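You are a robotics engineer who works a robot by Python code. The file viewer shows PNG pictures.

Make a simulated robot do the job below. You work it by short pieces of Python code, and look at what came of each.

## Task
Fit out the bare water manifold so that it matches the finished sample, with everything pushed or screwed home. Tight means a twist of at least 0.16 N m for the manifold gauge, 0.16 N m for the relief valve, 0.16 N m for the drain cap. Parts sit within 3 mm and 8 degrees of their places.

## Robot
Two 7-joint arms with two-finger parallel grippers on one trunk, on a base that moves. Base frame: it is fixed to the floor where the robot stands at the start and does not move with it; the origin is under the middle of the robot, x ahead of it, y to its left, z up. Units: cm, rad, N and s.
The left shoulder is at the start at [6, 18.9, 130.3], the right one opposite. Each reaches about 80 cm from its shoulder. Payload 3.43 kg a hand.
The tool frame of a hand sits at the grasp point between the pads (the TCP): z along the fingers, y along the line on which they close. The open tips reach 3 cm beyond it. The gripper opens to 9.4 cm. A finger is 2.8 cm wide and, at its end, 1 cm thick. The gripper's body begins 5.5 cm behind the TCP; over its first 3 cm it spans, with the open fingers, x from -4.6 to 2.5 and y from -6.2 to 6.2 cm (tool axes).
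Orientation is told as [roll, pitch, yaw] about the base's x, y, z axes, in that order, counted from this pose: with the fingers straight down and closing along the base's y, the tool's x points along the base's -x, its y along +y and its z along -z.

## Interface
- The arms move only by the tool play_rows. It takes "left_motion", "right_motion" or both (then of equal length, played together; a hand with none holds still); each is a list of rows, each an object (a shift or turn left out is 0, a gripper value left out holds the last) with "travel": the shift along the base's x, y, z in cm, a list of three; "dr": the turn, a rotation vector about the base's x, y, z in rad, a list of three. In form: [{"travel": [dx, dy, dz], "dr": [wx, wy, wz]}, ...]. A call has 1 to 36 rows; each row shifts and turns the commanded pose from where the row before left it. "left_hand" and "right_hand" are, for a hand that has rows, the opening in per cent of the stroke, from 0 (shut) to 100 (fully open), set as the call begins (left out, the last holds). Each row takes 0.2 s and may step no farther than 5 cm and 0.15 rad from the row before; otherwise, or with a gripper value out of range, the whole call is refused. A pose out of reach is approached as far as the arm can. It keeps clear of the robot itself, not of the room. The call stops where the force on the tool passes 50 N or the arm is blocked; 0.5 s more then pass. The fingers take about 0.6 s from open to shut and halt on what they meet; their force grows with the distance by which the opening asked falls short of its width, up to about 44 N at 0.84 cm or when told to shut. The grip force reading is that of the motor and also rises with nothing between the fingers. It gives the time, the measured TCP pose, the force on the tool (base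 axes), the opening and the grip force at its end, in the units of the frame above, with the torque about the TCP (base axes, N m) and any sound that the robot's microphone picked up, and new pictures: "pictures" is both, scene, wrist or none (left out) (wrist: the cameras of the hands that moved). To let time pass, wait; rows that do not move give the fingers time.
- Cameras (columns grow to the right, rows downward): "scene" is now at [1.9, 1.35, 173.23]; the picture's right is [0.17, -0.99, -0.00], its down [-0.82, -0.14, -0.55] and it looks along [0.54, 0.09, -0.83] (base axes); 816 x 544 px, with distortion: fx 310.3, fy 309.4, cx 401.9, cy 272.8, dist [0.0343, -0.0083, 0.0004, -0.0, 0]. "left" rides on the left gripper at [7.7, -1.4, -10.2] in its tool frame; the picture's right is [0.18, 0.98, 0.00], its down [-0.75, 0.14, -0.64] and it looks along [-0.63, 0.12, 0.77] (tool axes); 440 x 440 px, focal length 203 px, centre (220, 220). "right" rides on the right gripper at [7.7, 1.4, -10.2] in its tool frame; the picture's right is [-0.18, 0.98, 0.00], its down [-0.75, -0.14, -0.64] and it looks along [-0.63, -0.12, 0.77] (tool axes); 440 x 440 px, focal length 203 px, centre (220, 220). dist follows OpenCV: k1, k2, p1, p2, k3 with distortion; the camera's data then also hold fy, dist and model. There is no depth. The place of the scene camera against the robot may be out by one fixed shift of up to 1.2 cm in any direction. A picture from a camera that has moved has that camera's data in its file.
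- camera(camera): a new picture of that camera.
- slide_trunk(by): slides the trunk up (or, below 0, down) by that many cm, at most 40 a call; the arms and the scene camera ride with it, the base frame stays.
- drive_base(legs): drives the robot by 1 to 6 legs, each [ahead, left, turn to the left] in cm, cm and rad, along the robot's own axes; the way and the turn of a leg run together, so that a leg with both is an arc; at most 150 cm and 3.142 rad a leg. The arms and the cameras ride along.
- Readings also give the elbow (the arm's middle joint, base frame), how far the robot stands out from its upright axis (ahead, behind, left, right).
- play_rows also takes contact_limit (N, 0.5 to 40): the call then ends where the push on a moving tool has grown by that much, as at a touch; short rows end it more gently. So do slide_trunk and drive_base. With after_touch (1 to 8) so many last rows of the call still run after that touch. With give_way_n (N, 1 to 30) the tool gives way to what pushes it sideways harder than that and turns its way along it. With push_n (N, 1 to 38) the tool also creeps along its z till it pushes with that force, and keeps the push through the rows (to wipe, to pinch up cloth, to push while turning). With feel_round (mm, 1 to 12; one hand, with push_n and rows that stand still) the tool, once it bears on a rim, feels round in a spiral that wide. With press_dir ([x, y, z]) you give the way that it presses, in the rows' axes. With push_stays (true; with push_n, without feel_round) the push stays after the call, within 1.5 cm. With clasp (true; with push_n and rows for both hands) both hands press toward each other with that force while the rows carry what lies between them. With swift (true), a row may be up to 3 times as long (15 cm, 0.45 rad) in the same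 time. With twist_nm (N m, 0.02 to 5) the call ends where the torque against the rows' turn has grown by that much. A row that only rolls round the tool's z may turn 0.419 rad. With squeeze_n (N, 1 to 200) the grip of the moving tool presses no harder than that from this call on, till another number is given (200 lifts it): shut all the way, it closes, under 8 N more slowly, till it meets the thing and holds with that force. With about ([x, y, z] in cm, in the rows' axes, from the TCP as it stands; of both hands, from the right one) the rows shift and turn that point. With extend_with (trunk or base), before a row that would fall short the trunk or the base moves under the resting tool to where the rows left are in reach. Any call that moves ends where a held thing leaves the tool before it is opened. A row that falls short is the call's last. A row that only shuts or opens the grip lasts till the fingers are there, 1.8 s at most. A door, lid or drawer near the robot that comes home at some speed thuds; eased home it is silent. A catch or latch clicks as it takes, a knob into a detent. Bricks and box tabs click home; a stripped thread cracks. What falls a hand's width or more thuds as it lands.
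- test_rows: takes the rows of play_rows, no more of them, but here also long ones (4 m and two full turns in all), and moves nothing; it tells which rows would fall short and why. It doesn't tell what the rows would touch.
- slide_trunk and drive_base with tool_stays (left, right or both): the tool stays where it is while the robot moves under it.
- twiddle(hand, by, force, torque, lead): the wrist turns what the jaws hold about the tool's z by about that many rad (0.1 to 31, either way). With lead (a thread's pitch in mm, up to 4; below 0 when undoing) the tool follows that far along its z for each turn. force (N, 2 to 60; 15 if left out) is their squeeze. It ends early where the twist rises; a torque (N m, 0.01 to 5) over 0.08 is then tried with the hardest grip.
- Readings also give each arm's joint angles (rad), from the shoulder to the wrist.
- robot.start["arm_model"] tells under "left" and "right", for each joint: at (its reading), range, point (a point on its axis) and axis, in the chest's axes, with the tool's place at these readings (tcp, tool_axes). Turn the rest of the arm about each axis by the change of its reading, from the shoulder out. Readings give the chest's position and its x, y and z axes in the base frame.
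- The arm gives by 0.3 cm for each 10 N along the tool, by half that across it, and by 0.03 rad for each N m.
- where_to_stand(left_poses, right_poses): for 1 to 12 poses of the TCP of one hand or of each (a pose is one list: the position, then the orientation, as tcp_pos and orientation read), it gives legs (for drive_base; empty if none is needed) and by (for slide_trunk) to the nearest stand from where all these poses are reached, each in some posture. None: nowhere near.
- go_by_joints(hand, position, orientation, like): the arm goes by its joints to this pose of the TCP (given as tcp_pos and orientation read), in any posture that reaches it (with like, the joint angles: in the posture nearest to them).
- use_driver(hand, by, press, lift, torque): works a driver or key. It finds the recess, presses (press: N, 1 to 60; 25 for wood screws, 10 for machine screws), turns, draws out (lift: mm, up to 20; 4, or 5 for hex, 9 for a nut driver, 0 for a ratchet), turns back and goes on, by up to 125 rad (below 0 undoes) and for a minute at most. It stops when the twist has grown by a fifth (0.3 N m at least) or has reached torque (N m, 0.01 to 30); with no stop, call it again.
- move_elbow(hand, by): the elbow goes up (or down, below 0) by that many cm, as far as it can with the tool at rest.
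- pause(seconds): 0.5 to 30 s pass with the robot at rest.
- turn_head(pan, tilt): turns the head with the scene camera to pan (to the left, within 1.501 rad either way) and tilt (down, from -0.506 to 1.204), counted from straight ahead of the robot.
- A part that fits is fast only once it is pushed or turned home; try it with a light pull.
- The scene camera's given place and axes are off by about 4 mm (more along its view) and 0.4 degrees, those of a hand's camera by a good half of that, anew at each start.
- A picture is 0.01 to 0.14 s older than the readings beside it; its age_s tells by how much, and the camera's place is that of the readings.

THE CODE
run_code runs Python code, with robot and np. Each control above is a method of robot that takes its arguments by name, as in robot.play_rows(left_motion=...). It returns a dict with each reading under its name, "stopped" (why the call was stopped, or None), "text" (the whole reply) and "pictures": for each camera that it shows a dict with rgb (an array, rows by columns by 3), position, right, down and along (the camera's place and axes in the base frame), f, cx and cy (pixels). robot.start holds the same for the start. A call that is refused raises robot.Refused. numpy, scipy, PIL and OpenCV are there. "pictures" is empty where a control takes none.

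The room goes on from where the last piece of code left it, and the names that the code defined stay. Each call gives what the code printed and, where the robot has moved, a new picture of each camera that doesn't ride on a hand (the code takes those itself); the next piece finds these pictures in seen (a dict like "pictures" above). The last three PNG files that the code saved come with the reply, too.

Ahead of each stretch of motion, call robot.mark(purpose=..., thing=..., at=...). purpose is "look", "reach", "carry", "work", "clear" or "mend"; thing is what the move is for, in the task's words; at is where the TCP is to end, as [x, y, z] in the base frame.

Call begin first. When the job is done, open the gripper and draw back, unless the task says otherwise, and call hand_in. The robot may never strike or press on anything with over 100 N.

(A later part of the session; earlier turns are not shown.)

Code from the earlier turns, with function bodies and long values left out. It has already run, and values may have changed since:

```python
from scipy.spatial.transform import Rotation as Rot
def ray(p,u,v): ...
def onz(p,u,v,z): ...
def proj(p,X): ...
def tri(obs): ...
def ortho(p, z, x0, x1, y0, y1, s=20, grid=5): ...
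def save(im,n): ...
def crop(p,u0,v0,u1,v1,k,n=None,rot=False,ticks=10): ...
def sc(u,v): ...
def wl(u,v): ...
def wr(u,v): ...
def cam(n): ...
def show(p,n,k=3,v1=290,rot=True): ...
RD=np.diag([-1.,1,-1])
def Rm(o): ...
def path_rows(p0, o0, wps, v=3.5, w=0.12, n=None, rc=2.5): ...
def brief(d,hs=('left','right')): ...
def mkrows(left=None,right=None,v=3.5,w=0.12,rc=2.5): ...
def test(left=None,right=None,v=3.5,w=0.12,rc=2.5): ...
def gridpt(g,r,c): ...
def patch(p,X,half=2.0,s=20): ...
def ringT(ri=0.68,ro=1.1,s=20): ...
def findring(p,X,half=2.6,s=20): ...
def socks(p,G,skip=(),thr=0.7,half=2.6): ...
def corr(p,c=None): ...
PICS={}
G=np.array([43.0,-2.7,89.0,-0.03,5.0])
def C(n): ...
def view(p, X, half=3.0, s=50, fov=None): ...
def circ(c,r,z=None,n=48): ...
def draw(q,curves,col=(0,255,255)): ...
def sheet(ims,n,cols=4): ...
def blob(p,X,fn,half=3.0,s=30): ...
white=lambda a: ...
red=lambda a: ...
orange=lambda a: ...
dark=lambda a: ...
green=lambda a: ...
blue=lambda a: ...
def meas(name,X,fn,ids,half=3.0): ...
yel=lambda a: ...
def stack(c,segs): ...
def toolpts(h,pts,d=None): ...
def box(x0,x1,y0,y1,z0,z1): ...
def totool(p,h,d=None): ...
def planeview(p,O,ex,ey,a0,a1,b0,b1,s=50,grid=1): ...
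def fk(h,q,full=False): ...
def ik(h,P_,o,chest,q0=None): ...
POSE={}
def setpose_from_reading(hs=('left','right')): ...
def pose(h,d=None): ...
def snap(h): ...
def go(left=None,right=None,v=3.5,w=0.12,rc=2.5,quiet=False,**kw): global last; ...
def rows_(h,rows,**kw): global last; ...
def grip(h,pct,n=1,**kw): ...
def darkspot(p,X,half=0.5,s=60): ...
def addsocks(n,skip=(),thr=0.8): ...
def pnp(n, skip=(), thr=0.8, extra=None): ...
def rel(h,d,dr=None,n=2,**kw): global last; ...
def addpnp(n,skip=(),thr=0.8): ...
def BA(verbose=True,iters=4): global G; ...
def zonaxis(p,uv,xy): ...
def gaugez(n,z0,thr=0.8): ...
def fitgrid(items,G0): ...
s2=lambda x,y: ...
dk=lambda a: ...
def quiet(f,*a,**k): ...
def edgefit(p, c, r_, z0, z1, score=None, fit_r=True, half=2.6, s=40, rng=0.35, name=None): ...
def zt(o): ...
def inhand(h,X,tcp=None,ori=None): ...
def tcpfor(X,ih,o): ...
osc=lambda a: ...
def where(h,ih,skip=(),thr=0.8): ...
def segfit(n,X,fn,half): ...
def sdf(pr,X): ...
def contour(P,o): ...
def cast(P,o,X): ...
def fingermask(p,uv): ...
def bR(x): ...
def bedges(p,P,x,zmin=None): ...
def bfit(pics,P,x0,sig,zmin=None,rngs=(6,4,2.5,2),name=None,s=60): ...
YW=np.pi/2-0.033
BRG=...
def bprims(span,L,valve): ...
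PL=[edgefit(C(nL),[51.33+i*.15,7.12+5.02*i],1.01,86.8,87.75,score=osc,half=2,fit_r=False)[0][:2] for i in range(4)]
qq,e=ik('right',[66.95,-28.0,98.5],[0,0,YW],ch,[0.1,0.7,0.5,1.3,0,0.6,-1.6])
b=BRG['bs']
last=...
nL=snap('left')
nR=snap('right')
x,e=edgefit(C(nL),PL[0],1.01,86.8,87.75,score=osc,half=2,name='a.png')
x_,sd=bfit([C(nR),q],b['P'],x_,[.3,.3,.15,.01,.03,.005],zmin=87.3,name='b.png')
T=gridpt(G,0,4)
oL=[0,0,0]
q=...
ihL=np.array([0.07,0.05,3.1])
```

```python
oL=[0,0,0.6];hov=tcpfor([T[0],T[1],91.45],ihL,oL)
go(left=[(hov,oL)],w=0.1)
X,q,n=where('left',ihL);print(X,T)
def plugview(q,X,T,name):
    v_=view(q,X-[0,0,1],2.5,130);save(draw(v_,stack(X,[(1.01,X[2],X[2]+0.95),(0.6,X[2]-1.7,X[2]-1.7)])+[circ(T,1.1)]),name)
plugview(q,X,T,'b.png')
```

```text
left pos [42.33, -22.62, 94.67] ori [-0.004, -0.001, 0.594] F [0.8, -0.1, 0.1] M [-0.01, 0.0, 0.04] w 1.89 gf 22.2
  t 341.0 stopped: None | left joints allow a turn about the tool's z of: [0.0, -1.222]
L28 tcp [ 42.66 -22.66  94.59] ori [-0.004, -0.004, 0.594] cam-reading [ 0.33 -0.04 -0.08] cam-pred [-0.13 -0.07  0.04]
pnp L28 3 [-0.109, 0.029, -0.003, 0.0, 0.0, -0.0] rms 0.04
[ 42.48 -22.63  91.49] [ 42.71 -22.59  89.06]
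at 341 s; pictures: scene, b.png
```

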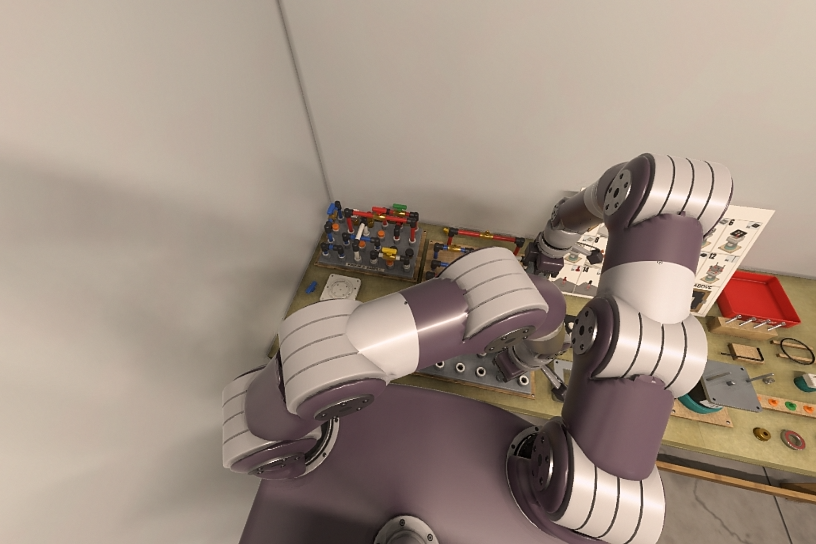

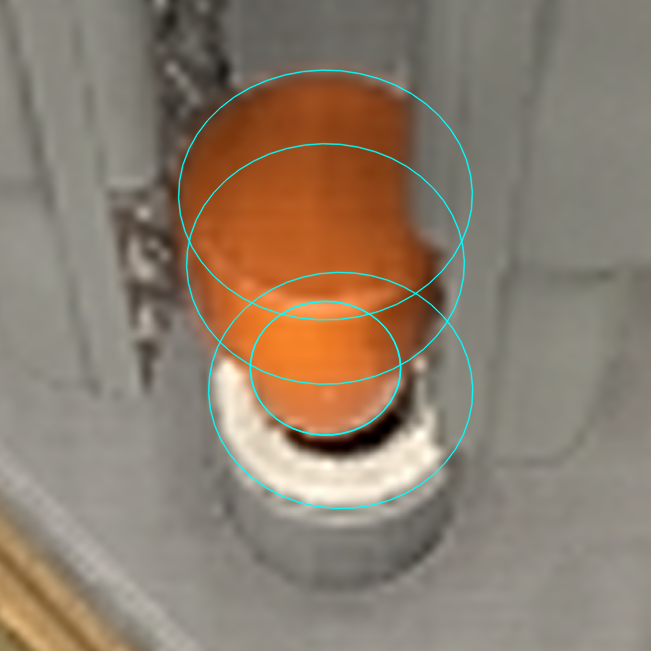

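```python
e=T-X
rel('left',[0.8*e[0],0.8*e[1],-0.5])
X,q,n=where('left',ihL);print(X,T);e=T-X
robot.mark(purpose='work',thing='plug',at=[T[0],T[1],92.15])
rows_('left',[{'travel':[0.85*e[0],0.85*e[1],-0.1]}]+[{'travel':[0,0,-0.25]}]*10,contact_limit=10);setpose_from_reading(['left'])
X,q,n=where('left',ihL);print(X,T);plugview(q,X,T,'b.png')
```

```text
left pos [42.47, -22.56, 93.98] ori [-0.003, -0.001, 0.594] F [0.5, -0.6, -0.5] M [-0.02, 0.0, -0.03] w 1.89 gf 22.1
  t 341.9 stopped: None | left joints allow a turn about the tool's z of: [0.349, -1.222]
L29 tcp [ 42.69 -22.63  93.97] ori [-0.002, -0.004, 0.595] cam-reading [ 0.22 -0.07 -0.01] cam-pred [-0.16 -0.   -0.13]
pnp L29 4 [0.057, 0.07, -0.018, 0.0, 0.0, -0.001] rms 0.09
[ 42.67 -22.56  90.85] [ 42.71 -22.59  89.06]
left pos [42.59, -22.63, 92.35] ori [0.0, -0.003, 0.592] F [0.9, 3.0, 1.1] M [0.03, 0.03, -0.01] w 1.89 gf 21.9
  t 344.6 stopped: stopped in row 11 (left hand): the force on the tool changed by as much as was asked; the commanded pose now lies on the row's line, as far along as the tool got | left joints allow a turn about the tool's z of: [4.538, -1.222] / heard: snap / stopped in row 11 (left hand): the force on the tool changed by as much as was asked; the commanded pose now lies on the row's line, as far along as the tool got
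L30 tcp [ 43.08 -22.64  92.17] ori [0.001, -0.003, 0.594] cam-reading [ 0.49 -0.01 -0.18] cam-pred [ 0.49 -0.01 -0.18]
pnp L30 2 [-0.159, 0.121, 0.056, 0.0, -0.0, -0.0] rms 0.07
[ 42.84 -22.51  89.12] [ 42.71 -22.59  89.06]
at 345 s; pictures: scene, b.png
```

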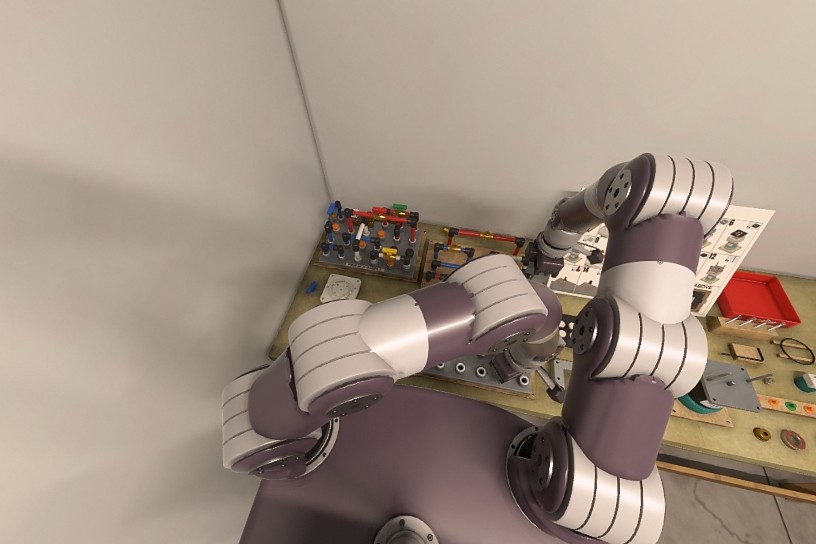

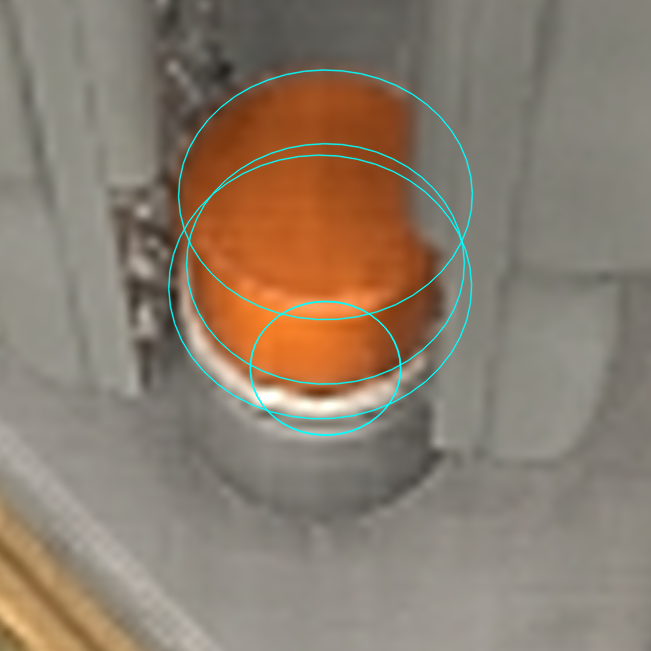

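```python
z0=last['left_tcp_pos'][2]
rows_('left',[{'travel':[0,0,0.1]}]*5,contact_limit=3);print('rose',last['left_tcp_pos'][2]-z0);held=bool(last['stopped']);setpose_from_reading(['left'])
def plug_pick(i,yaw=0):
    global ihL
    n=snap('left');q,d=pnp(n);POSE['left']=(q['tcp'].copy(),q['ori'].copy())
    robot.mark(purpose='clear',thing='plug',at=(q['tcp']+[0,0,3]).tolist())
    grip('left',37)
    Lp=POSE['left'][0];p_=PL[i]
    robot.mark(purpose='reach',thing='plug',at=[p_[0],p_[1],90.0])
    go(left=[(Lp+[0,0,4.6],None),([p_[0],p_[1]-1.5,96.5],[0,0,yaw]),([p_[0],p_[1],91.8],None)],rc=2.2,v=3.8)
    n=snap('left');x,e=edgefit(C(n),p_,1.01,86.8,87.8,score=osc,half=2,rng=0.45,name='a.png');print('plug',x,e)
    if np.linalg.norm(x[:2]-p_)>0.5 or e>0.04 or abs(x[2]-1.01)>0.08: print('CHECK');show(PICS[n],'l.png');return False
    P_=POSE['left'][0];d=np.r_[0.8*(x[:2]-P_[:2]),90.0-P_[2]]
    rel('left',d,n=2)
    n=snap('left');x,e=edgefit(C(n),x,1.01,86.8,87.8,score=osc,half=2,name='a.png');print('plug',x,e,'tips',toolpts('left',[0,0,3]))
    ihL=inhand('left',[x[0],x[1],86.8]);print('in hand',ihL)
    if np.abs(ihL[:2]).max()>0.35 or e>0.04: print('CHECK');show(PICS[n],'l.png');return False
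    ihL[1]=0.04;ihL[0]-=0.03
    grip('left',15)
    return 1.75<last['left_width']<2.1
def plug_hover(rc_,yaw=0):
    global T,X,q
    T=gridpt(G,*rc_);o=[0,0,yaw];hov=tcpfor([T[0],T[1],91.45],ihL,o);Lp=POSE['left'][0]
    W=[(Lp+[0,0,6],None),(hov+[0,1.2,1.6],o),(hov,None)]
    rws,_=mkrows(left=W+[(hov-[0,0,2.5],None)],rc=2);t=robot.test_rows(left_motion=rws['left'])['text']
    if 'short' in t: print(t);return False
    robot.mark(purpose='carry',thing='plug',at=(hov-[0,0,2.3]).tolist())
    go(left=W,v=3.5,rc=2)
    X,q,n=where('left',ihL);print(X,T);plugview(q,X,T,'b.png');return True
def plug_push():
    global X,q
    e=T-X
    if np.linalg.norm(e[:2])>0.1:
        rel('left',[0.8*e[0],0.8*e[1],90.95-X[2]])
        X,q,n=where('left',ihL);print(X,T);e=T-X
    robot.mark(purpose='work',thing='plug',at=[T[0],T[1],92.15])
    k=int((X[2]-88.0)/0.25)
    rows_('left',[{'travel':[0.85*e[0],0.85*e[1],-0.1]}]+[{'travel':[0,0,-0.25]}]*k,contact_limit=12);setpose_from_reading(['left']);txt=last['text']
    X,q,n=where('left',ihL);print(X,T);plugview(q,X,T,'c.png')
    return 'snap' in txt and X[2]<89.3
if held and plug_pick(1): plug_hover((1,2))
```

```text
left pos [42.59, -22.63, 92.35] ori [0.0, -0.003, 0.592] F [2.2, 2.1, -0.4] M [0.03, 0.04, -0.02] w 1.89 gf 22.1
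  t 345.5 stopped: stopped in row 2 (left hand): the force on the tool changed by as much as was asked; the commanded pose now lies on the row's line, as far along as the tool got | left joints allow a turn about the tool's z of: [4.538, -1.222] / stopped in row 2 (left hand): the force on the tool changed by as much as was asked; the commanded pose now lies on the row's line, as far along as the tool got
rose 0.0
L31 tcp [ 43.07 -22.63  92.16] ori [0.0, -0.003, 0.594] cam-reading [ 0.48 -0.   -0.19] cam-pred [ 0.48 -0.   -0.19]
pnp L31 2 [-0.151, 0.116, 0.056, 0.0, -0.0, -0.0] rms 0.07
left pos [42.58, -22.65, 92.38] ori [0.0, -0.003, 0.592] F [0.2, 0.5, 0.3] M [-0.02, 0.0, -0.04] w 3.48 gf 0.0
  t 346.4 stopped: None | left joints allow a turn about the tool's z of: [4.538, -1.222]
left pos [51.09, 11.78, 91.92] ori [0.002, 0.004, 0.002] F [0.5, -1.1, -0.3] M [0.0, -0.02, 0.01] w 3.48 gf 0.0
  t 350.2 stopped: None | left joints allow a turn about the tool's z of: [5.934, -5.76]
L32 tcp [51.27 11.86 91.89] ori [0.001, -0.0, 0.002] cam-reading [ 0.18  0.08 -0.03] cam-pred [-0.1  -0.24  0.09]
plug [51.38 12.19  1.  ] 0.013543317711463271
left pos [51.08, 12.15, 89.97] ori [0.002, 0.006, 0.004] F [0.0, -0.3, 0.6] M [-0.01, 0.01, 0.01] w 3.48 gf 0.0
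  t 351.1 stopped: None | left joints allow a turn about the tool's z of: [5.934, -5.76]
L33 tcp [51.41 12.23 90.  ] ori [0.001, 0.002, 0.003] cam-reading [0.33 0.08 0.03] cam-pred [ 0.05  0.11 -0.  ]
plug [51.55 12.19  1.  ] 0.019622658609178823 tips [51.4  12.23 87.  ]
in hand [-0.15 -0.04  3.2 ]
left pos [51.16, 12.14, 89.93] ori [0.002, 0.006, 0.004] F [0.8, -1.3, -0.3] M [0.01, 0.0, 0.03] w 1.87 gf 22.3
  t 351.6 stopped: None | left joints allow a turn about the tool's z of: [5.934, -5.76]
left pos [47.55, -12.68, 94.62] ori [0.002, 0.006, 0.004] F [-0.6, 1.0, -1.1] M [-0.03, 0.02, -0.03] w 1.87 gf 22.2
  t 354.8 stopped: None | left joints allow a turn about the tool's z of: [3.84, -2.094]
L34 tcp [ 47.82 -12.87  94.62] ori [0.001, 0.004, 0.003] cam-reading [ 0.27 -0.19  0.  ] cam-pred [-0.03 -0.06 -0.03]
pnp L34 12 [-0.102, 0.031, -0.055, 0.001, 0.0, -0.0] rms 0.1
[ 47.89 -12.78  91.37] [ 48.04 -12.77  89.06]
at 355 s; pictures: scene, a.png, b.png
```

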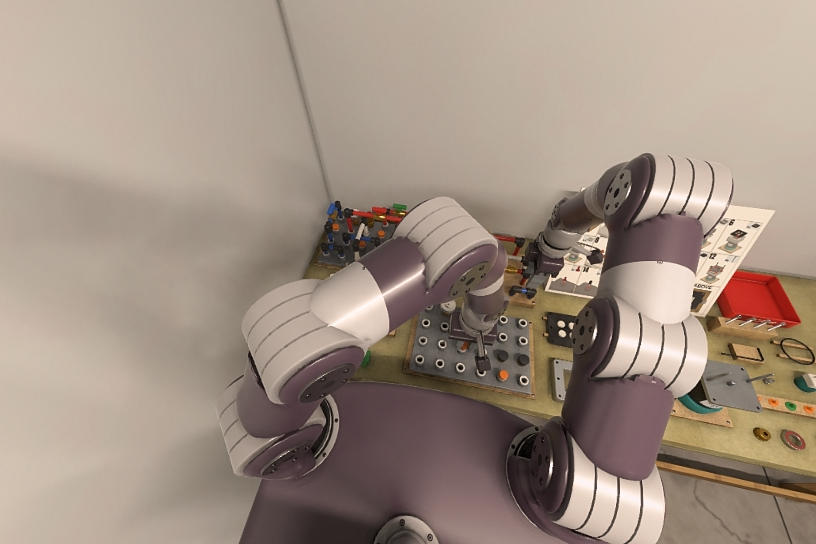

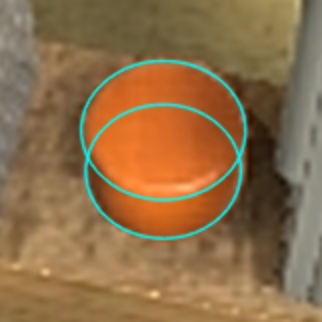

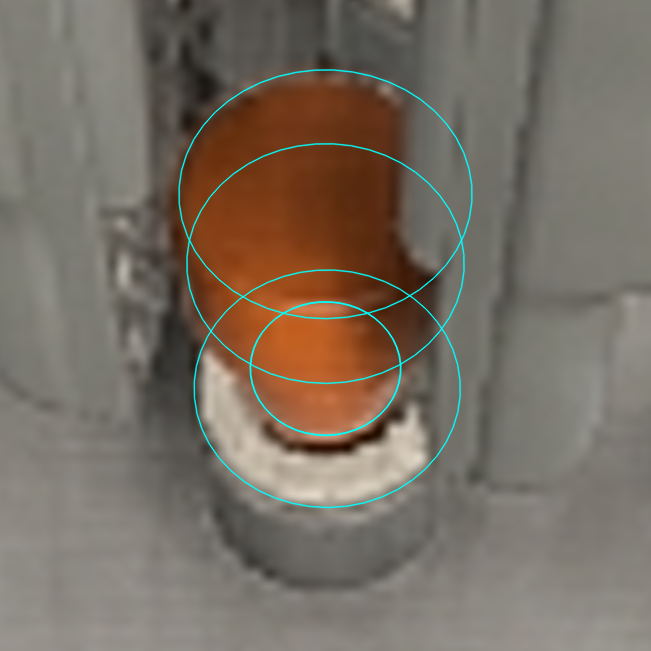

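```python
ihL[0]+=0.04
ok=plug_push();print('home',ok)
if ok and plug_pick(2): plug_hover((2,3))
```

```text
left pos [47.62, -12.83, 94.18] ori [0.002, 0.006, 0.004] F [0.3, 0.2, -0.8] M [-0.02, 0.02, 0.0] w 1.87 gf 22.1
  t 355.5 stopped: None | left joints allow a turn about the tool's z of: [3.84, -2.094]
L35 tcp [ 47.81 -12.93  94.1 ] ori [0.001, 0.004, 0.004] cam-reading [ 0.19 -0.1  -0.08] cam-pred [-0.13 -0.07 -0.1 ]
pnp L35 12 [0.068, 0.116, 0.026, 0.001, -0.0, -0.001] rms 0.07
[ 48.01 -12.76  90.93] [ 48.04 -12.77  89.06]
left pos [47.85, -12.74, 92.15] ori [0.0, 0.002, 0.004] F [4.3, -2.1, -0.3] M [0.02, -0.04, 0.01] w 1.87 gf 21.9
  t 358.3 stopped: stopped in row 11 (left hand): the force on the tool changed by as much as was asked; the commanded pose now lies on the row's line, as far along as the tool got | left joints allow a turn about the tool's z of: [3.84, -2.094] / heard: snap / stopped in row 11 (left hand): the force on the tool changed by as much as was asked; the commanded pose now lies on the row's line, as far along as the tool got
L36 tcp [ 48.04 -12.89  92.41] ori [-0.0, -0.0, 0.004] cam-reading [ 0.19 -0.15  0.26] cam-pred [ 0.19 -0.15  0.26]
pnp L36 12 [0.043, 0.079, -0.142, 0.001, 0.0, -0.0] rms 0.11
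[ 48.22 -12.76  89.07] [ 48.04 -12.77  89.06]
home True
L37 tcp [ 48.04 -12.89  92.41] ori [-0.0, -0.0, 0.004] cam-reading [ 0.19 -0.15  0.26] cam-pred [0. 0. 0.]
pnp L37 12 [0.043, 0.079, -0.142, 0.001, 0.0, -0.0] rms 0.11
left pos [47.81, -12.75, 92.17] ori [0.004, 0.004, 0.004] F [-0.6, -0.4, -0.6] M [0.0, 0.0, 0.02] w 3.48 gf 0.0
  t 359.3 stopped: None | left joints allow a turn about the tool's z of: [3.84, -2.094]
left pos [51.25, 17.16, 91.7] ori [-0.003, 0.002, -0.004] F [0.2, 0.2, 0.3] M [0.01, -0.01, -0.01] w 3.48 gf 0.0
  t 362.8 stopped: None | left joints allow a turn about the tool's z of: [5.76, -5.934]
L38 tcp [51.5  16.93 91.67] ori [-0.003, 0.001, -0.005] cam-reading [ 0.25 -0.23 -0.03] cam-pred [-0.03 -0.16 -0.13]
plug [51.55 17.04  1.  ] 0.018667992029755266
left pos [51.28, 17.16, 90.15] ori [-0.003, 0.002, -0.004] F [-0.4, -0.7, 0.3] M [-0.02, 0.01, 0.01] w 3.48 gf 0.0
  t 363.7 stopped: None | left joints allow a turn about the tool's z of: [5.76, -5.934]
L39 tcp [51.34 17.11 90.03] ori [-0.004, 0.002, -0.004] cam-reading [ 0.06 -0.05 -0.12] cam-pred [-0.21  0.09  0.03]
plug [51.39 17.17  0.98] 0.013160423434392174 tips [51.33 17.1  87.03]
in hand [-0.06  0.07  3.23]
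left pos [51.27, 17.16, 90.17] ori [-0.003, 0.003, -0.004] F [0.4, 0.2, 0.7] M [-0.01, 0.01, 0.02] w 1.87 gf 21.5
  t 364.2 stopped: None | left joints allow a turn about the tool's z of: [5.76, -5.934]
left pos [52.75, -17.82, 94.63] ori [0.005, 0.004, -0.004] F [-1.2, -0.9, 0.2] M [-0.02, -0.01, 0.01] w 1.87 gf 22.3
  t 368.0 stopped: None | left joints allow a turn about the tool's z of: [3.84, -2.094]
L40 tcp [ 52.86 -17.86  94.65] ori [0.004, 0.002, -0.003] cam-reading [ 0.11 -0.04  0.02] cam-pred [ 0.08  0.11 -0.03]
pnp L40 12 [0.049, 0.002, 0.041, 0.001, 0.001, -0.001] rms 0.18
[ 52.98 -17.81  91.46] [ 52.87 -17.93  89.06]
at 368 s; pictures: scene, c.png, a.png, b.png
```

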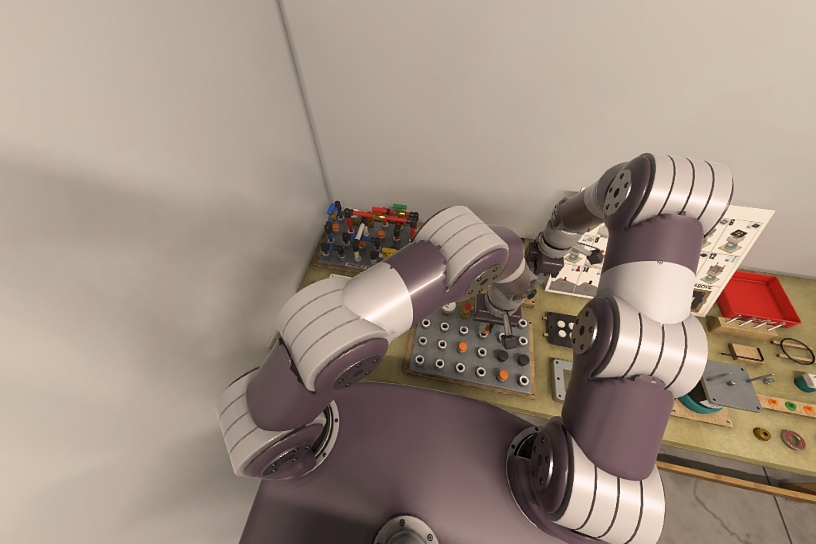

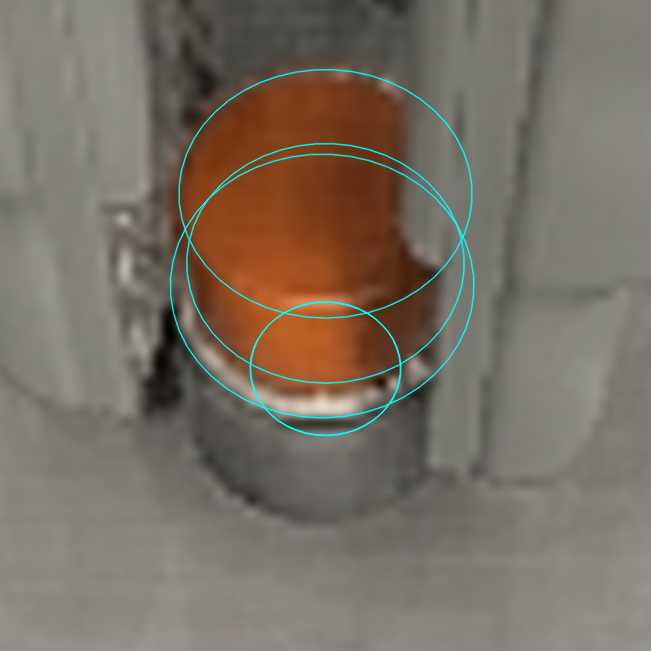

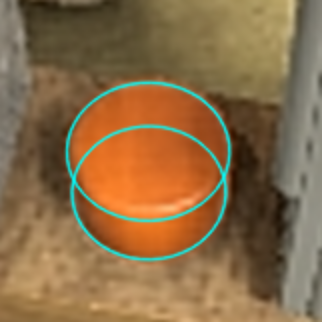

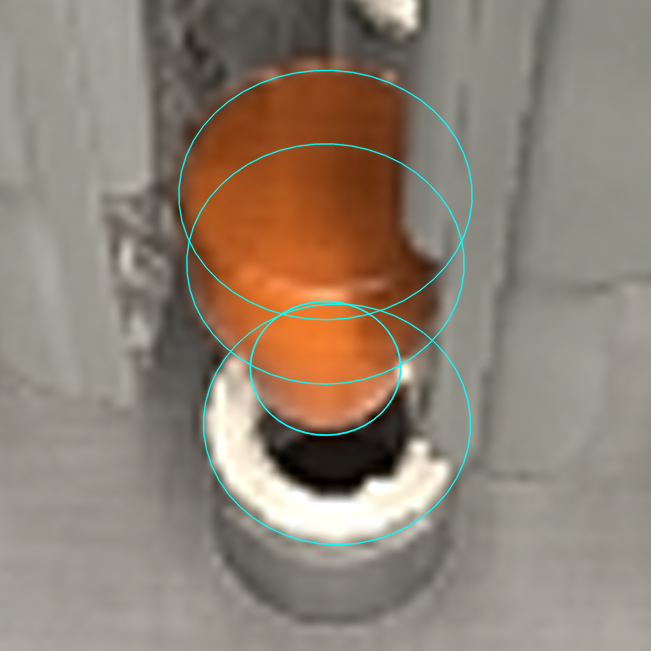

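```python
ihL[0]-=0.07;X[0]+=0.07
ok=plug_push();print('home',ok)
if ok and plug_pick(3): plug_hover((2,0))
```

```text
left pos [52.62, -17.92, 94.34] ori [0.005, 0.004, -0.004] F [0.0, -1.1, -0.8] M [0.0, 0.0, -0.05] w 1.87 gf 22.2
  t 368.8 stopped: None | left joints allow a turn about the tool's z of: [3.84, -2.094]
L41 tcp [ 52.71 -18.06  94.18] ori [0.004, 0.004, -0.006] cam-reading [ 0.09 -0.14 -0.16] cam-pred [-0.   -0.1   0.03]
pnp L41 10 [0.063, 0.043, 0.077, 0.001, -0.0, 0.001] rms 0.15
[ 52.92 -17.95  91.02] [ 52.87 -17.93  89.06]
left pos [52.72, -17.82, 92.34] ori [0.003, 0.0, -0.008] F [2.0, 0.2, -0.4] M [0.01, -0.04, 0.0] w 1.87 gf 22.0
  t 371.6 stopped: stopped in row 11 (left hand): the force on the tool changed by as much as was asked; the commanded pose now lies on the row's line, as far along as the tool got | left joints allow a turn about the tool's z of: [3.84, -2.094] / heard: snap / stopped in row 11 (left hand): the force on the tool changed by as much as was asked; the commanded pose now lies on the row's line, as far along as the tool got
L42 tcp [ 52.72 -17.89  92.44] ori [0.003, -0.001, -0.004] cam-reading [-0.   -0.07  0.1 ] cam-pred [-0.   -0.07  0.1 ]
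pnp L42 10 [0.086, -0.073, -0.033, -0.0, -0.0, -0.001] rms 0.11
[ 52.97 -17.92  89.18] [ 52.87 -17.93  89.06]
home True
L43 tcp [ 52.72 -17.89  92.44] ori [0.003, -0.001, -0.004] cam-reading [-0.   -0.07  0.1 ] cam-pred [0. 0. 0.]
pnp L43 10 [0.086, -0.073, -0.034, -0.0, -0.0, -0.001] rms 0.11
left pos [52.33, -17.84, 92.41] ori [0.004, 0.0, -0.008] F [-0.2, -0.2, 0.0] M [-0.02, -0.03, 0.02] w 3.5 gf 0.0
  t 372.1 stopped: None | left joints allow a turn about the tool's z of: [3.84, -2.094]
left pos [51.51, 22.06, 91.99] ori [0.004, 0.004, 0.002] F [1.0, -0.8, 0.9] M [-0.01, 0.0, 0.01] w 3.5 gf 0.0
  t 376.0 stopped: None | left joints allow a turn about the tool's z of: [2.793, -3.142]
L44 tcp [51.75 22.02 91.77] ori [0.003, 0.003, 0.004] cam-reading [ 0.24 -0.04 -0.22] cam-pred [ 0.07 -0.06 -0.03]
plug [51.8  22.2   0.98] 0.011584089757747166
left pos [51.37, 22.21, 90.01] ori [0.004, 0.004, 0.002] F [-0.9, -0.1, 0.8] M [0.01, 0.0, 0.02] w 3.5 gf 0.0
  t 376.9 stopped: None | left joints allow a turn about the tool's z of: [5.585, -6.109]
L45 tcp [51.76 22.1  90.05] ori [0.003, 0.002, 0.004] cam-reading [ 0.39 -0.11  0.04] cam-pred [-0.03 -0.06  0.05]
plug [51.8  22.13  0.98] 0.015405064830698506 tips [51.76 22.11 87.05]
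in hand [-0.05  0.02  3.25]
left pos [51.41, 22.18, 90.0] ori [0.004, 0.004, 0.002] F [0.0, -0.3, -0.1] M [-0.03, 0.03, -0.02] w 1.87 gf 21.6
  t 377.4 stopped: None | left joints allow a turn about the tool's z of: [5.585, -6.109]
left pos [52.91, -2.84, 94.55] ori [-0.004, 0.002, 0.006] F [0.0, 0.8, 0.2] M [-0.01, 0.01, 0.0] w 1.87 gf 21.8
  t 380.2 stopped: None | left joints allow a turn about the tool's z of: [3.491, -2.443]
L46 tcp [53.18 -2.92 94.51] ori [-0.004, 0.0, 0.005] cam-reading [ 0.27 -0.08 -0.04] cam-pred [-0.11  0.06 -0.19]
pnp L46 5 [-0.013, 0.008, 0.061, 0.0, 0.0, -0.0] rms 0.09
[53.24 -2.89 91.33] [53.37 -2.94 89.06]
at 380 s; pictures: scene, c.png, a.png, b.png
```

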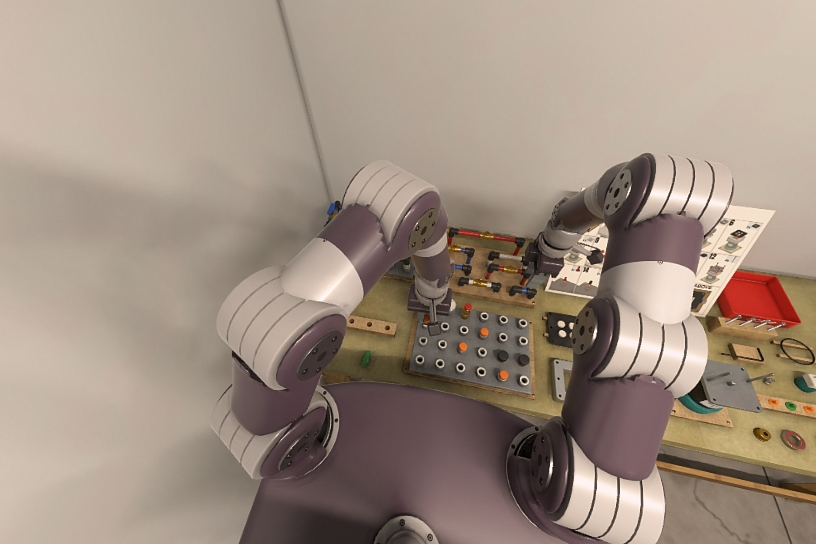

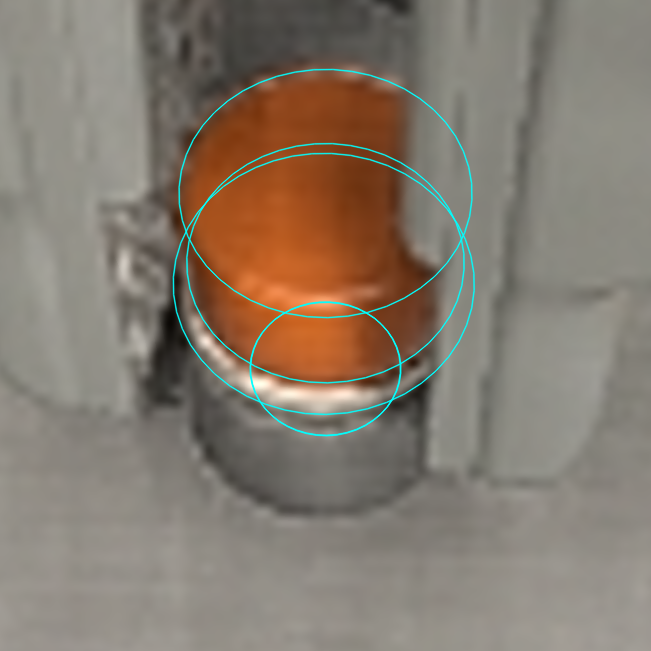

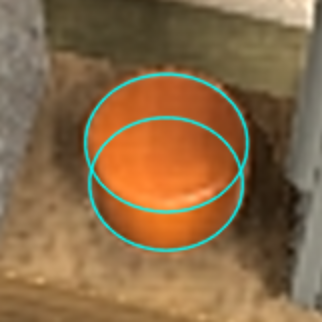

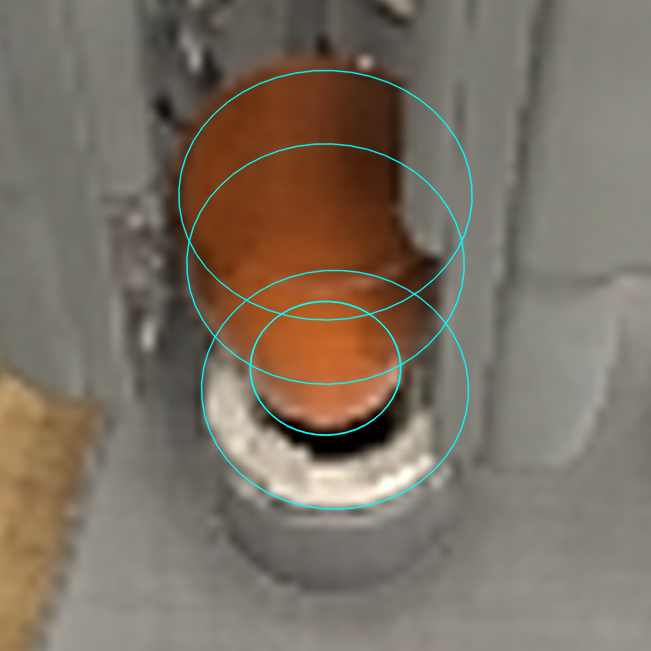

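```python
ihL[0]-=0.05;X[0]+=0.05;ihL[2]-=0.08;X[2]+=0.08
ok=plug_push();print('home',ok)
if ok:
    POSE['left']=(q['tcp'].copy(),q['ori'].copy())
    robot.mark(purpose='clear',thing='plug',at=(q['tcp']+[0,0,4]).tolist())
    grip('left',37)
    nR=snap('right');b=BRG['bs'];x_,sd=bfit([C(nR)],b['P'],b['pose'],[.3,.3,.05,.01,.02,.004],zmin=87.3);print(np.round(x_,3).tolist())
    Lp=POSE['left'][0];tg=np.array([x_[0],x_[1],94.6])
    robot.mark(purpose='reach',thing='short blue pipe bridge',at=[x_[0],x_[1],91.9])
    go(left=[(Lp+[0,0,4.6],None),([42.3,11,96],[0,0,-0.17])],right=[(tg,[0,0,YW])],rc=2.5)
    nL=snap('left');nR=snap('right');show(PICS[nL],'l.png');show(PICS[nR],'r.png')
    x_,sd=bfit([C(nR)],b['P'],x_,[.3,.3,.1,.01,.02,.004],zmin=87.3,name='b.png');print(np.round(x_,3).tolist(),np.round(sd,3).tolist())
```

```text
left pos [53.19, -2.95, 92.35] ori [0.004, 0.004, 0.005] F [0.5, 3.4, 0.0] M [0.1, -0.01, 0.02] w 1.87 gf 22.1
  t 383.3 stopped: stopped in row 13 (left hand): the force on the tool changed by as much as was asked; the commanded pose now lies on the row's line, as far along as the tool got | left joints allow a turn about the tool's z of: [3.491, -2.443] / heard: snap / stopped in row 13 (left hand): the force on the tool changed by as much as was asked; the commanded pose now lies on the row's line, as far along as the tool got
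L47 tcp [53.34 -2.92 92.15] ori [0.004, 0.003, 0.005] cam-reading [ 0.15  0.03 -0.2 ] cam-pred [ 0.15  0.03 -0.2 ]
pnp L47 5 [0.04, -0.061, 0.113, -0.0, -0.0, -0.0] rms 0.11
[53.5  -2.94 89.1 ] [53.37 -2.94 89.06]
home True
left pos [53.03, -2.9, 92.25] ori [-0.004, 0.004, 0.005] F [-0.3, -0.2, 0.4] M [0.0, 0.0, -0.03] w 3.47 gf 0.1
  t 384.2 stopped: None | left joints allow a turn about the tool's z of: [3.491, -2.443]
R22 tcp [ 66.98 -28.23  99.04] ori [-0.001, -0.002, 1.539] cam-reading [ 0.1   0.25 -0.01] cam-pred [ 0.21 -0.    0.06]
[66.978, -28.269, 90.399, 1.532, 0.006, 0.001]
left pos [42.9, 9.89, 96.06] ori [-0.004, -0.003, -0.157] F [0.2, -0.4, 0.7] M [0.02, -0.02, 0.02] w 3.47 gf 0.1
right pos [66.94, -28.33, 94.76] ori [0.0, -0.003, 1.539] F [0.0, -0.7, -0.2] M [0.0, 0.04, 0.02] w 3.4 gf 0.1
  t 386.2 stopped: None | left hand out of reach, approached as far as the arm can: row 8 (row 8: the arm would meet the robot's body; short by 0.8 cm and 0.0 rad) / left joints allow a turn about the tool's z of: [2.967, -5.76] / right joints allow a turn about the tool's z of: [4.538, -1.222]
L48 tcp [43.21  9.7  96.02] ori [-0.004, -0.003, -0.157] cam-reading [ 0.31 -0.19 -0.04] cam-pred [ 0.31 -0.19 -0.04]
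R23 tcp [ 66.93 -28.14  94.76] ori [-0.002, -0.003, 1.538] cam-reading [-0.01  0.19  0.  ] cam-pred [-0.05  0.13  0.16]
[66.967, -28.279, 90.447, 1.532, 0.0, 0.0] [0.009, 0.024, 0.045, 0.003, 0.013, 0.004]
at 386 s; pictures: scene, l.png, r.png, b.png
```

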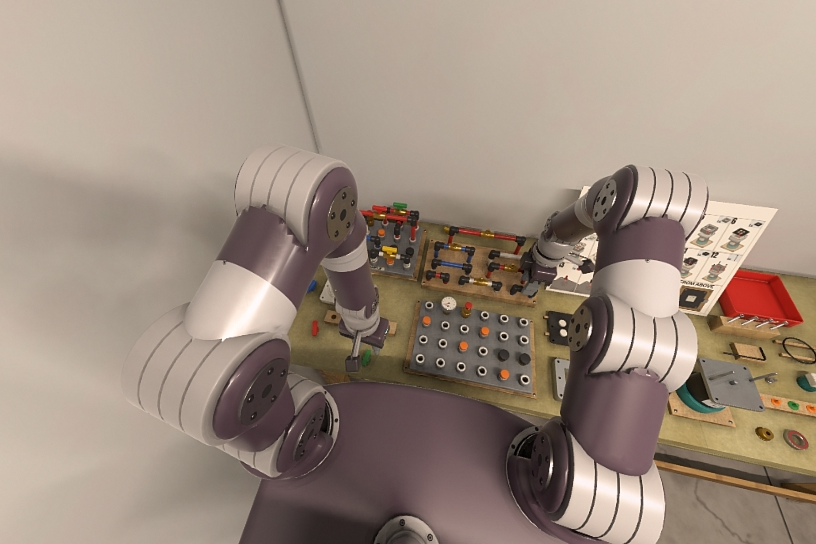

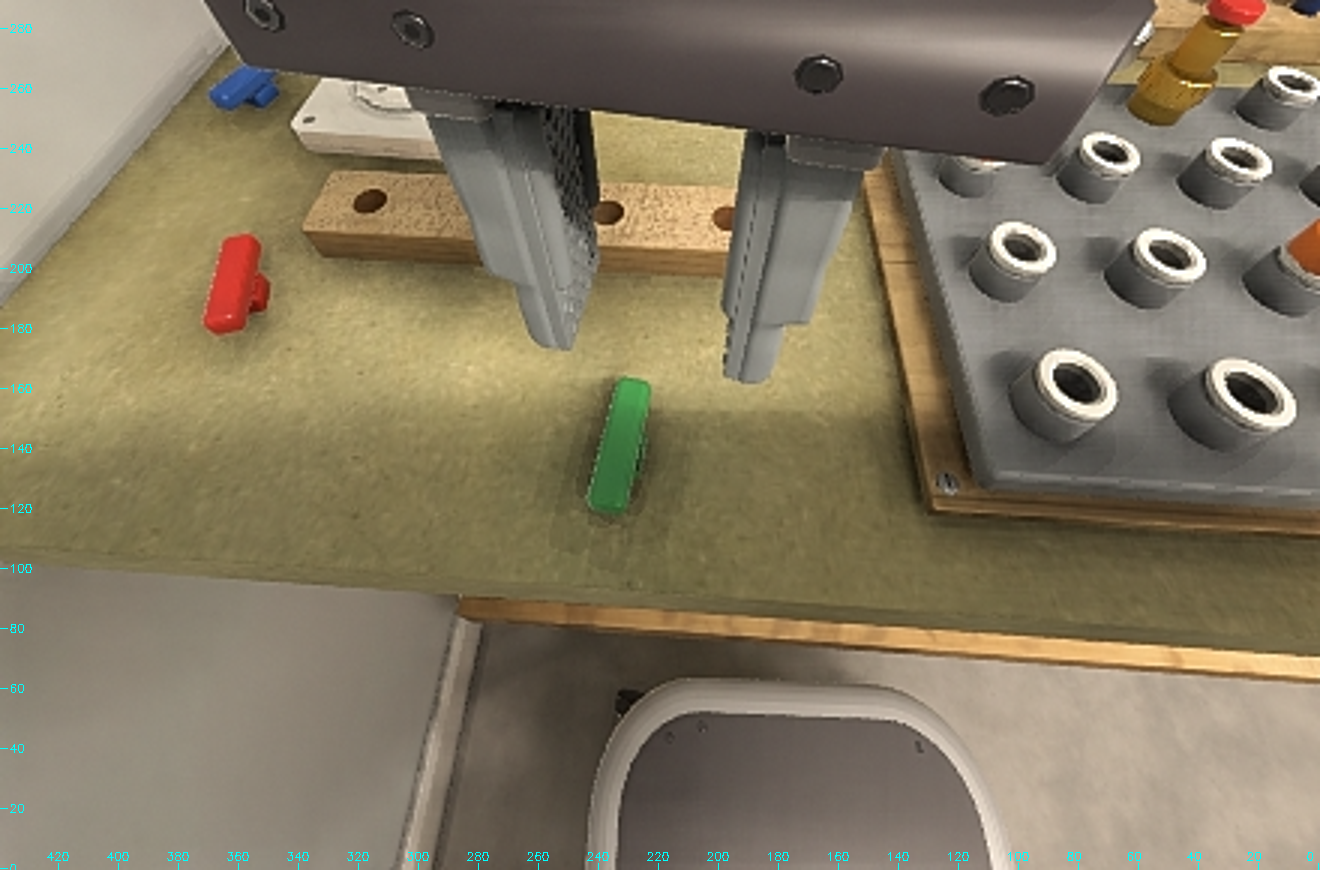

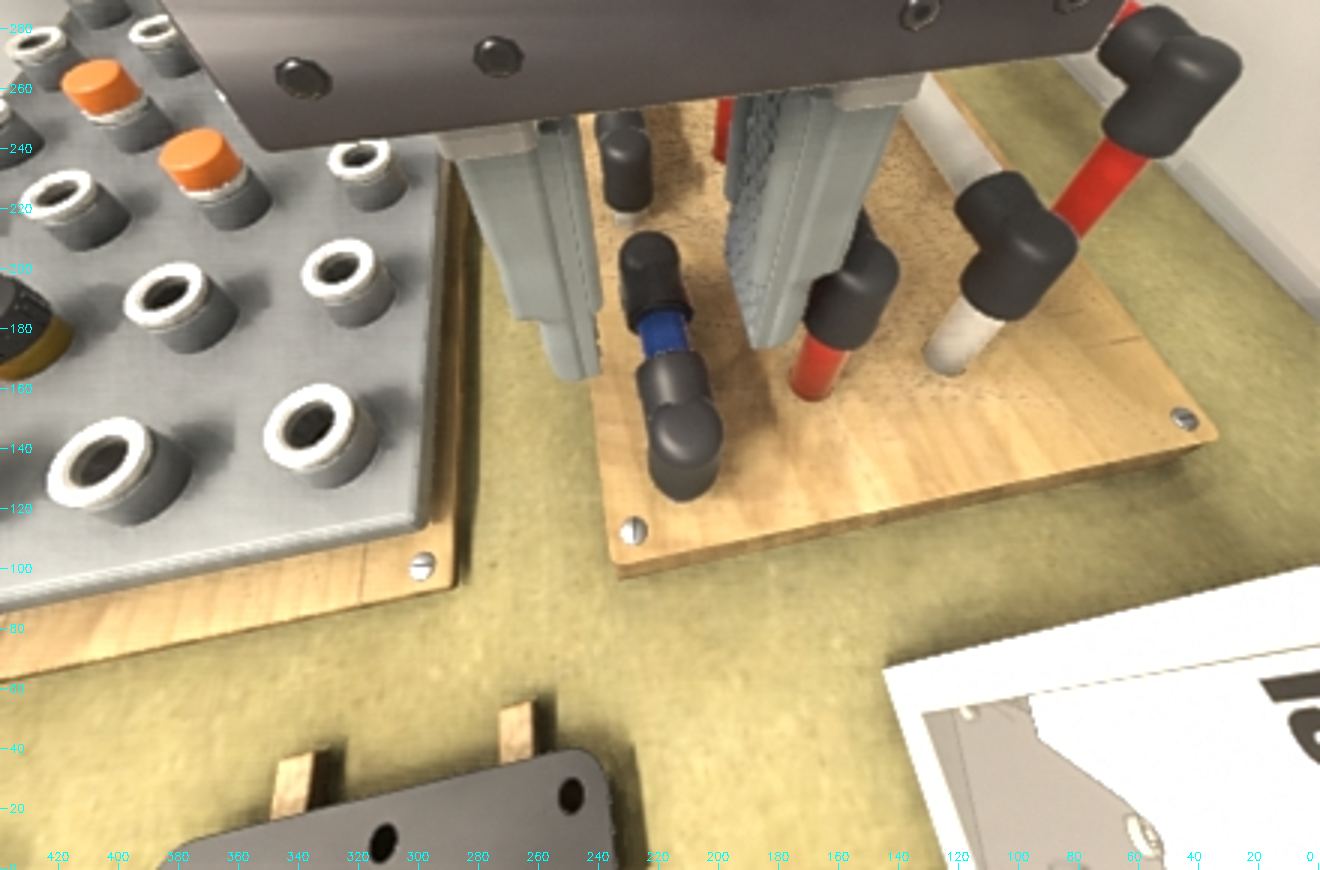

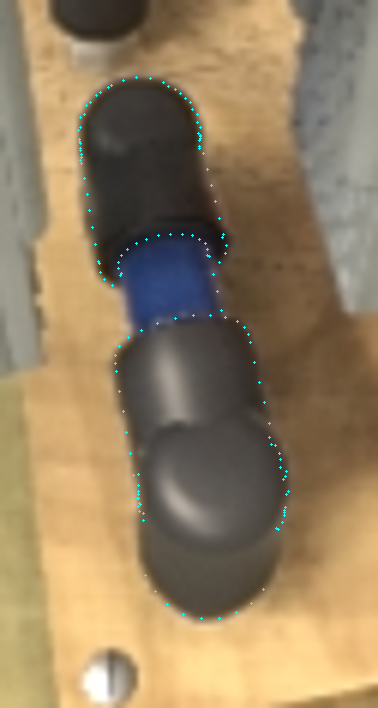

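```python
FC={'right':-0.07,'left':0.04}
def bgoal(x,o,depth,h='right'): return tcpfor(x[:3],np.array([0,FC[h],depth]),o)
tg=bgoal(x_,[0,0,YW],1.6);P_=POSE['right'][0]
rel('right',np.r_[0.9*(tg-P_)[:2],(tg-P_)[2]],n=3)
nR=snap('right');x_,sd=bfit([C(nR)],b['P'],x_,[.3,.3,.1,.01,.02,.004],zmin=87.3,name='a.png');print(np.round(x_,3).tolist(),inhand('right',x_[:3]))
if abs(inhand('right',x_[:3])[1]-FC['right'])<0.12:
    grip('right',8)
    nR=snap('right');x2,sd=bfit([C(nR)],b['P'],x_,[.3,.3,.1,.01,.03,.004],zmin=87.3,name='b.png');print(np.round(x2,3).tolist(),np.round(sd,3).tolist(),inhand('right',x2[:3]))
```

```text
right pos [66.92, -28.31, 91.99] ori [0.0, -0.003, 1.539] F [0.4, 0.2, 0.1] M [0.01, 0.02, 0.02] w 3.4 gf 0.1
  t 387.1 stopped: None | right joints allow a turn about the tool's z of: [4.538, -1.222]
R24 tcp [ 66.76 -28.24  92.15] ori [-0.001, -0.002, 1.54] cam-reading [-0.16  0.07  0.16] cam-pred [-0.14  0.02  0.1 ]
[66.772, -28.301, 90.515, 1.532, 0.001, -0.0] [ 0.06 -0.01  1.63]
right pos [66.91, -28.35, 92.0] ori [0.002, -0.003, 1.539] F [-1.1, 0.4, -0.3] M [0.0, -0.01, -0.02] w 1.77 gf 44.1
  t 387.7 stopped: None | right joints allow a turn about the tool's z of: [4.538, -1.222]
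R25 tcp [ 66.76 -28.29  92.17] ori [-0.001, -0.002, 1.54] cam-reading [-0.15  0.06  0.17] cam-pred [-0.01 -0.05  0.02]
[66.819, -28.313, 90.501, 1.526, -0.005, -0.001] [0.021, 0.03, 0.052, 0.007, 0.014, 0.004] [ 0.03 -0.06  1.67]
at 388 s; pictures: scene, a.png, b.png
```

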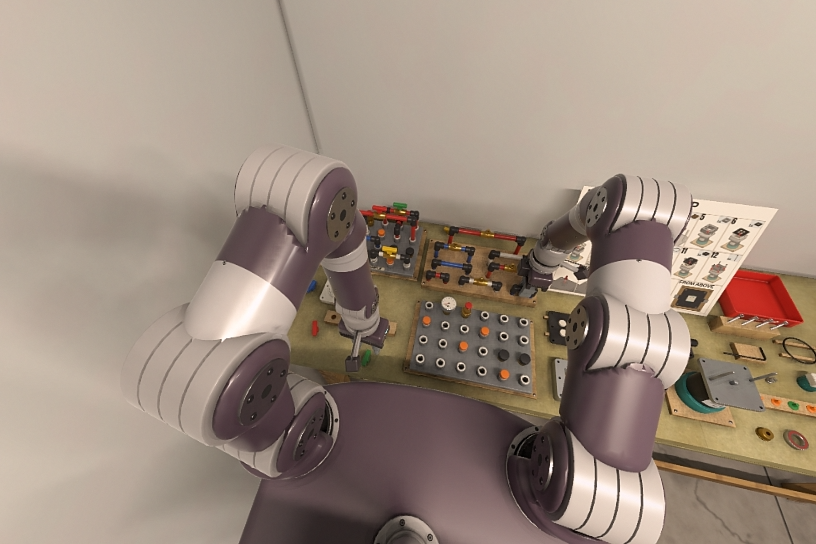

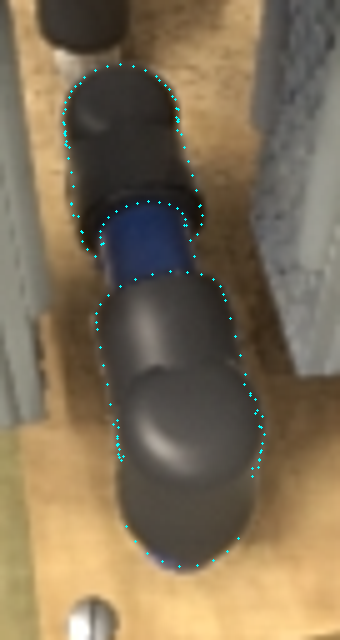

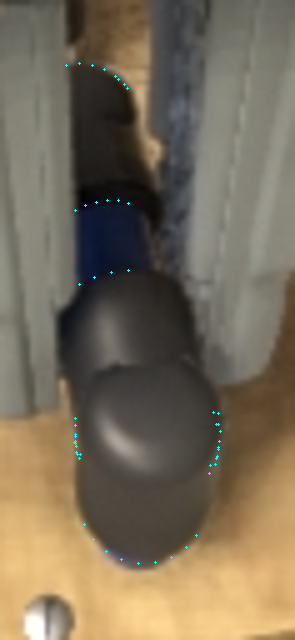

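```python
FILLED={(0,4),(1,2),(2,0),(2,3)}
def hold(x,h='right',tcp=None,ori=None):
    P_,o=POSE[h];P_=P_ if tcp is None else tcp;o=o if ori is None else ori;R=Rm(o)@RD
    return R.T@(x[:3]-P_),R.T@bR(x)
def held_pose(H,tcp,ori):
    R=Rm(ori)@RD;e=Rot.from_matrix(R@H[1]).as_euler('xyz');return np.r_[tcp+R@H[0],e[2],e[0],e[1]]
def legs(x,b,L):
    return np.array([x[:3]+bR(x)@[s*b['span']/2,0,-L] for s in(-1,1)])
def btarget(b):
    A,B=[gridpt(G,*t) for t in b['to']];return (A+B)/2,A,B
def reachable(h,W,**k):
    rws,_=mkrows(**{h:W},**k);t=robot.test_rows(**{h+'_motion':rws[h][:36]})['text']
    if 'short' in t: print(t);return False
    return True
x2[3]=1.536;H=hold(x2);LEG=5.3
Tm,A,B=btarget(b);oR=[0,0,np.pi/2+G[3]]
hov=tcpfor(Tm+[0,0,1.0+LEG],H[0],oR);Rp=POSE['right'][0]
W=[(Rp+[0,0,7.5],[0,0,YW]),(hov+[2,-2,2.3],oR),(hov,None)]
if reachable('right',W+[(hov-[0,0,3.2],None)]):
    robot.mark(purpose='carry',thing='short blue pipe bridge',at=(hov-[0,0,2.7]).tolist())
    go(right=W,v=3.3,rc=2)
    nR=snap('right');nL=snap('left');qR,_=pnp(nR,FILLED);qL,_=pnp(nL,FILLED);show(PICS[nL],'l.png');show(PICS[nR],'r.png')
    x0=held_pose(H,qR['tcp'],qR['ori']);x3,sd=bfit([qR,qL],b['P'],x0,[.1,.1,.15,.006,.03,.005],name='b.png')
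    print(np.round(x0,3).tolist(),np.round(x3,3).tolist(),np.round(sd,3).tolist());print(legs(x3,b,LEG),A,B,last['right_joint angles'])
```

```text
right pos [43.38, -5.22, 96.77] ori [0.0, 0.003, 1.537] F [-0.6, -0.6, -0.1] M [0.0, 0.02, 0.0] w 1.77 gf 44.4
  t 391.7 stopped: None | right joints allow a turn about the tool's z of: [4.014, -2.618]
R26 tcp [43.36 -5.12 96.84] ori [-0.001, 0.005, 1.538] cam-reading [-0.02  0.1   0.07] cam-pred [ 0.12 -0.04 -0.18]
L49 tcp [43.21  9.87 95.86] ori [-0.004, -0.003, -0.158] cam-reading [ 0.26  0.03 -0.27] cam-pred [ 0.    0.17 -0.16]
pnp R26 5 [0.071, -0.127, 0.014, -0.0, -0.0, 0.001] rms 0.07
pnp L49 2 [-0.01, -0.022, 0.017, -0.0, -0.0, 0.001] rms 0.15
[43.488, -5.286, 95.192, 1.535, -0.005, 0.007] [43.533, -5.195, 95.062, 1.527, -0.02, 0.009] [0.01, 0.015, 0.021, 0.003, 0.005, 0.004]
[[43.53 -7.75 89.79]
 [43.74 -2.75 89.74]] [43.38 -2.61 89.06] [43.21 -7.6  89.06] [-0.7, 0.581, 0.255, 2.257, -0.065, 0.051, -0.777]
at 392 s; pictures: scene, l.png, r.png, b.png
```

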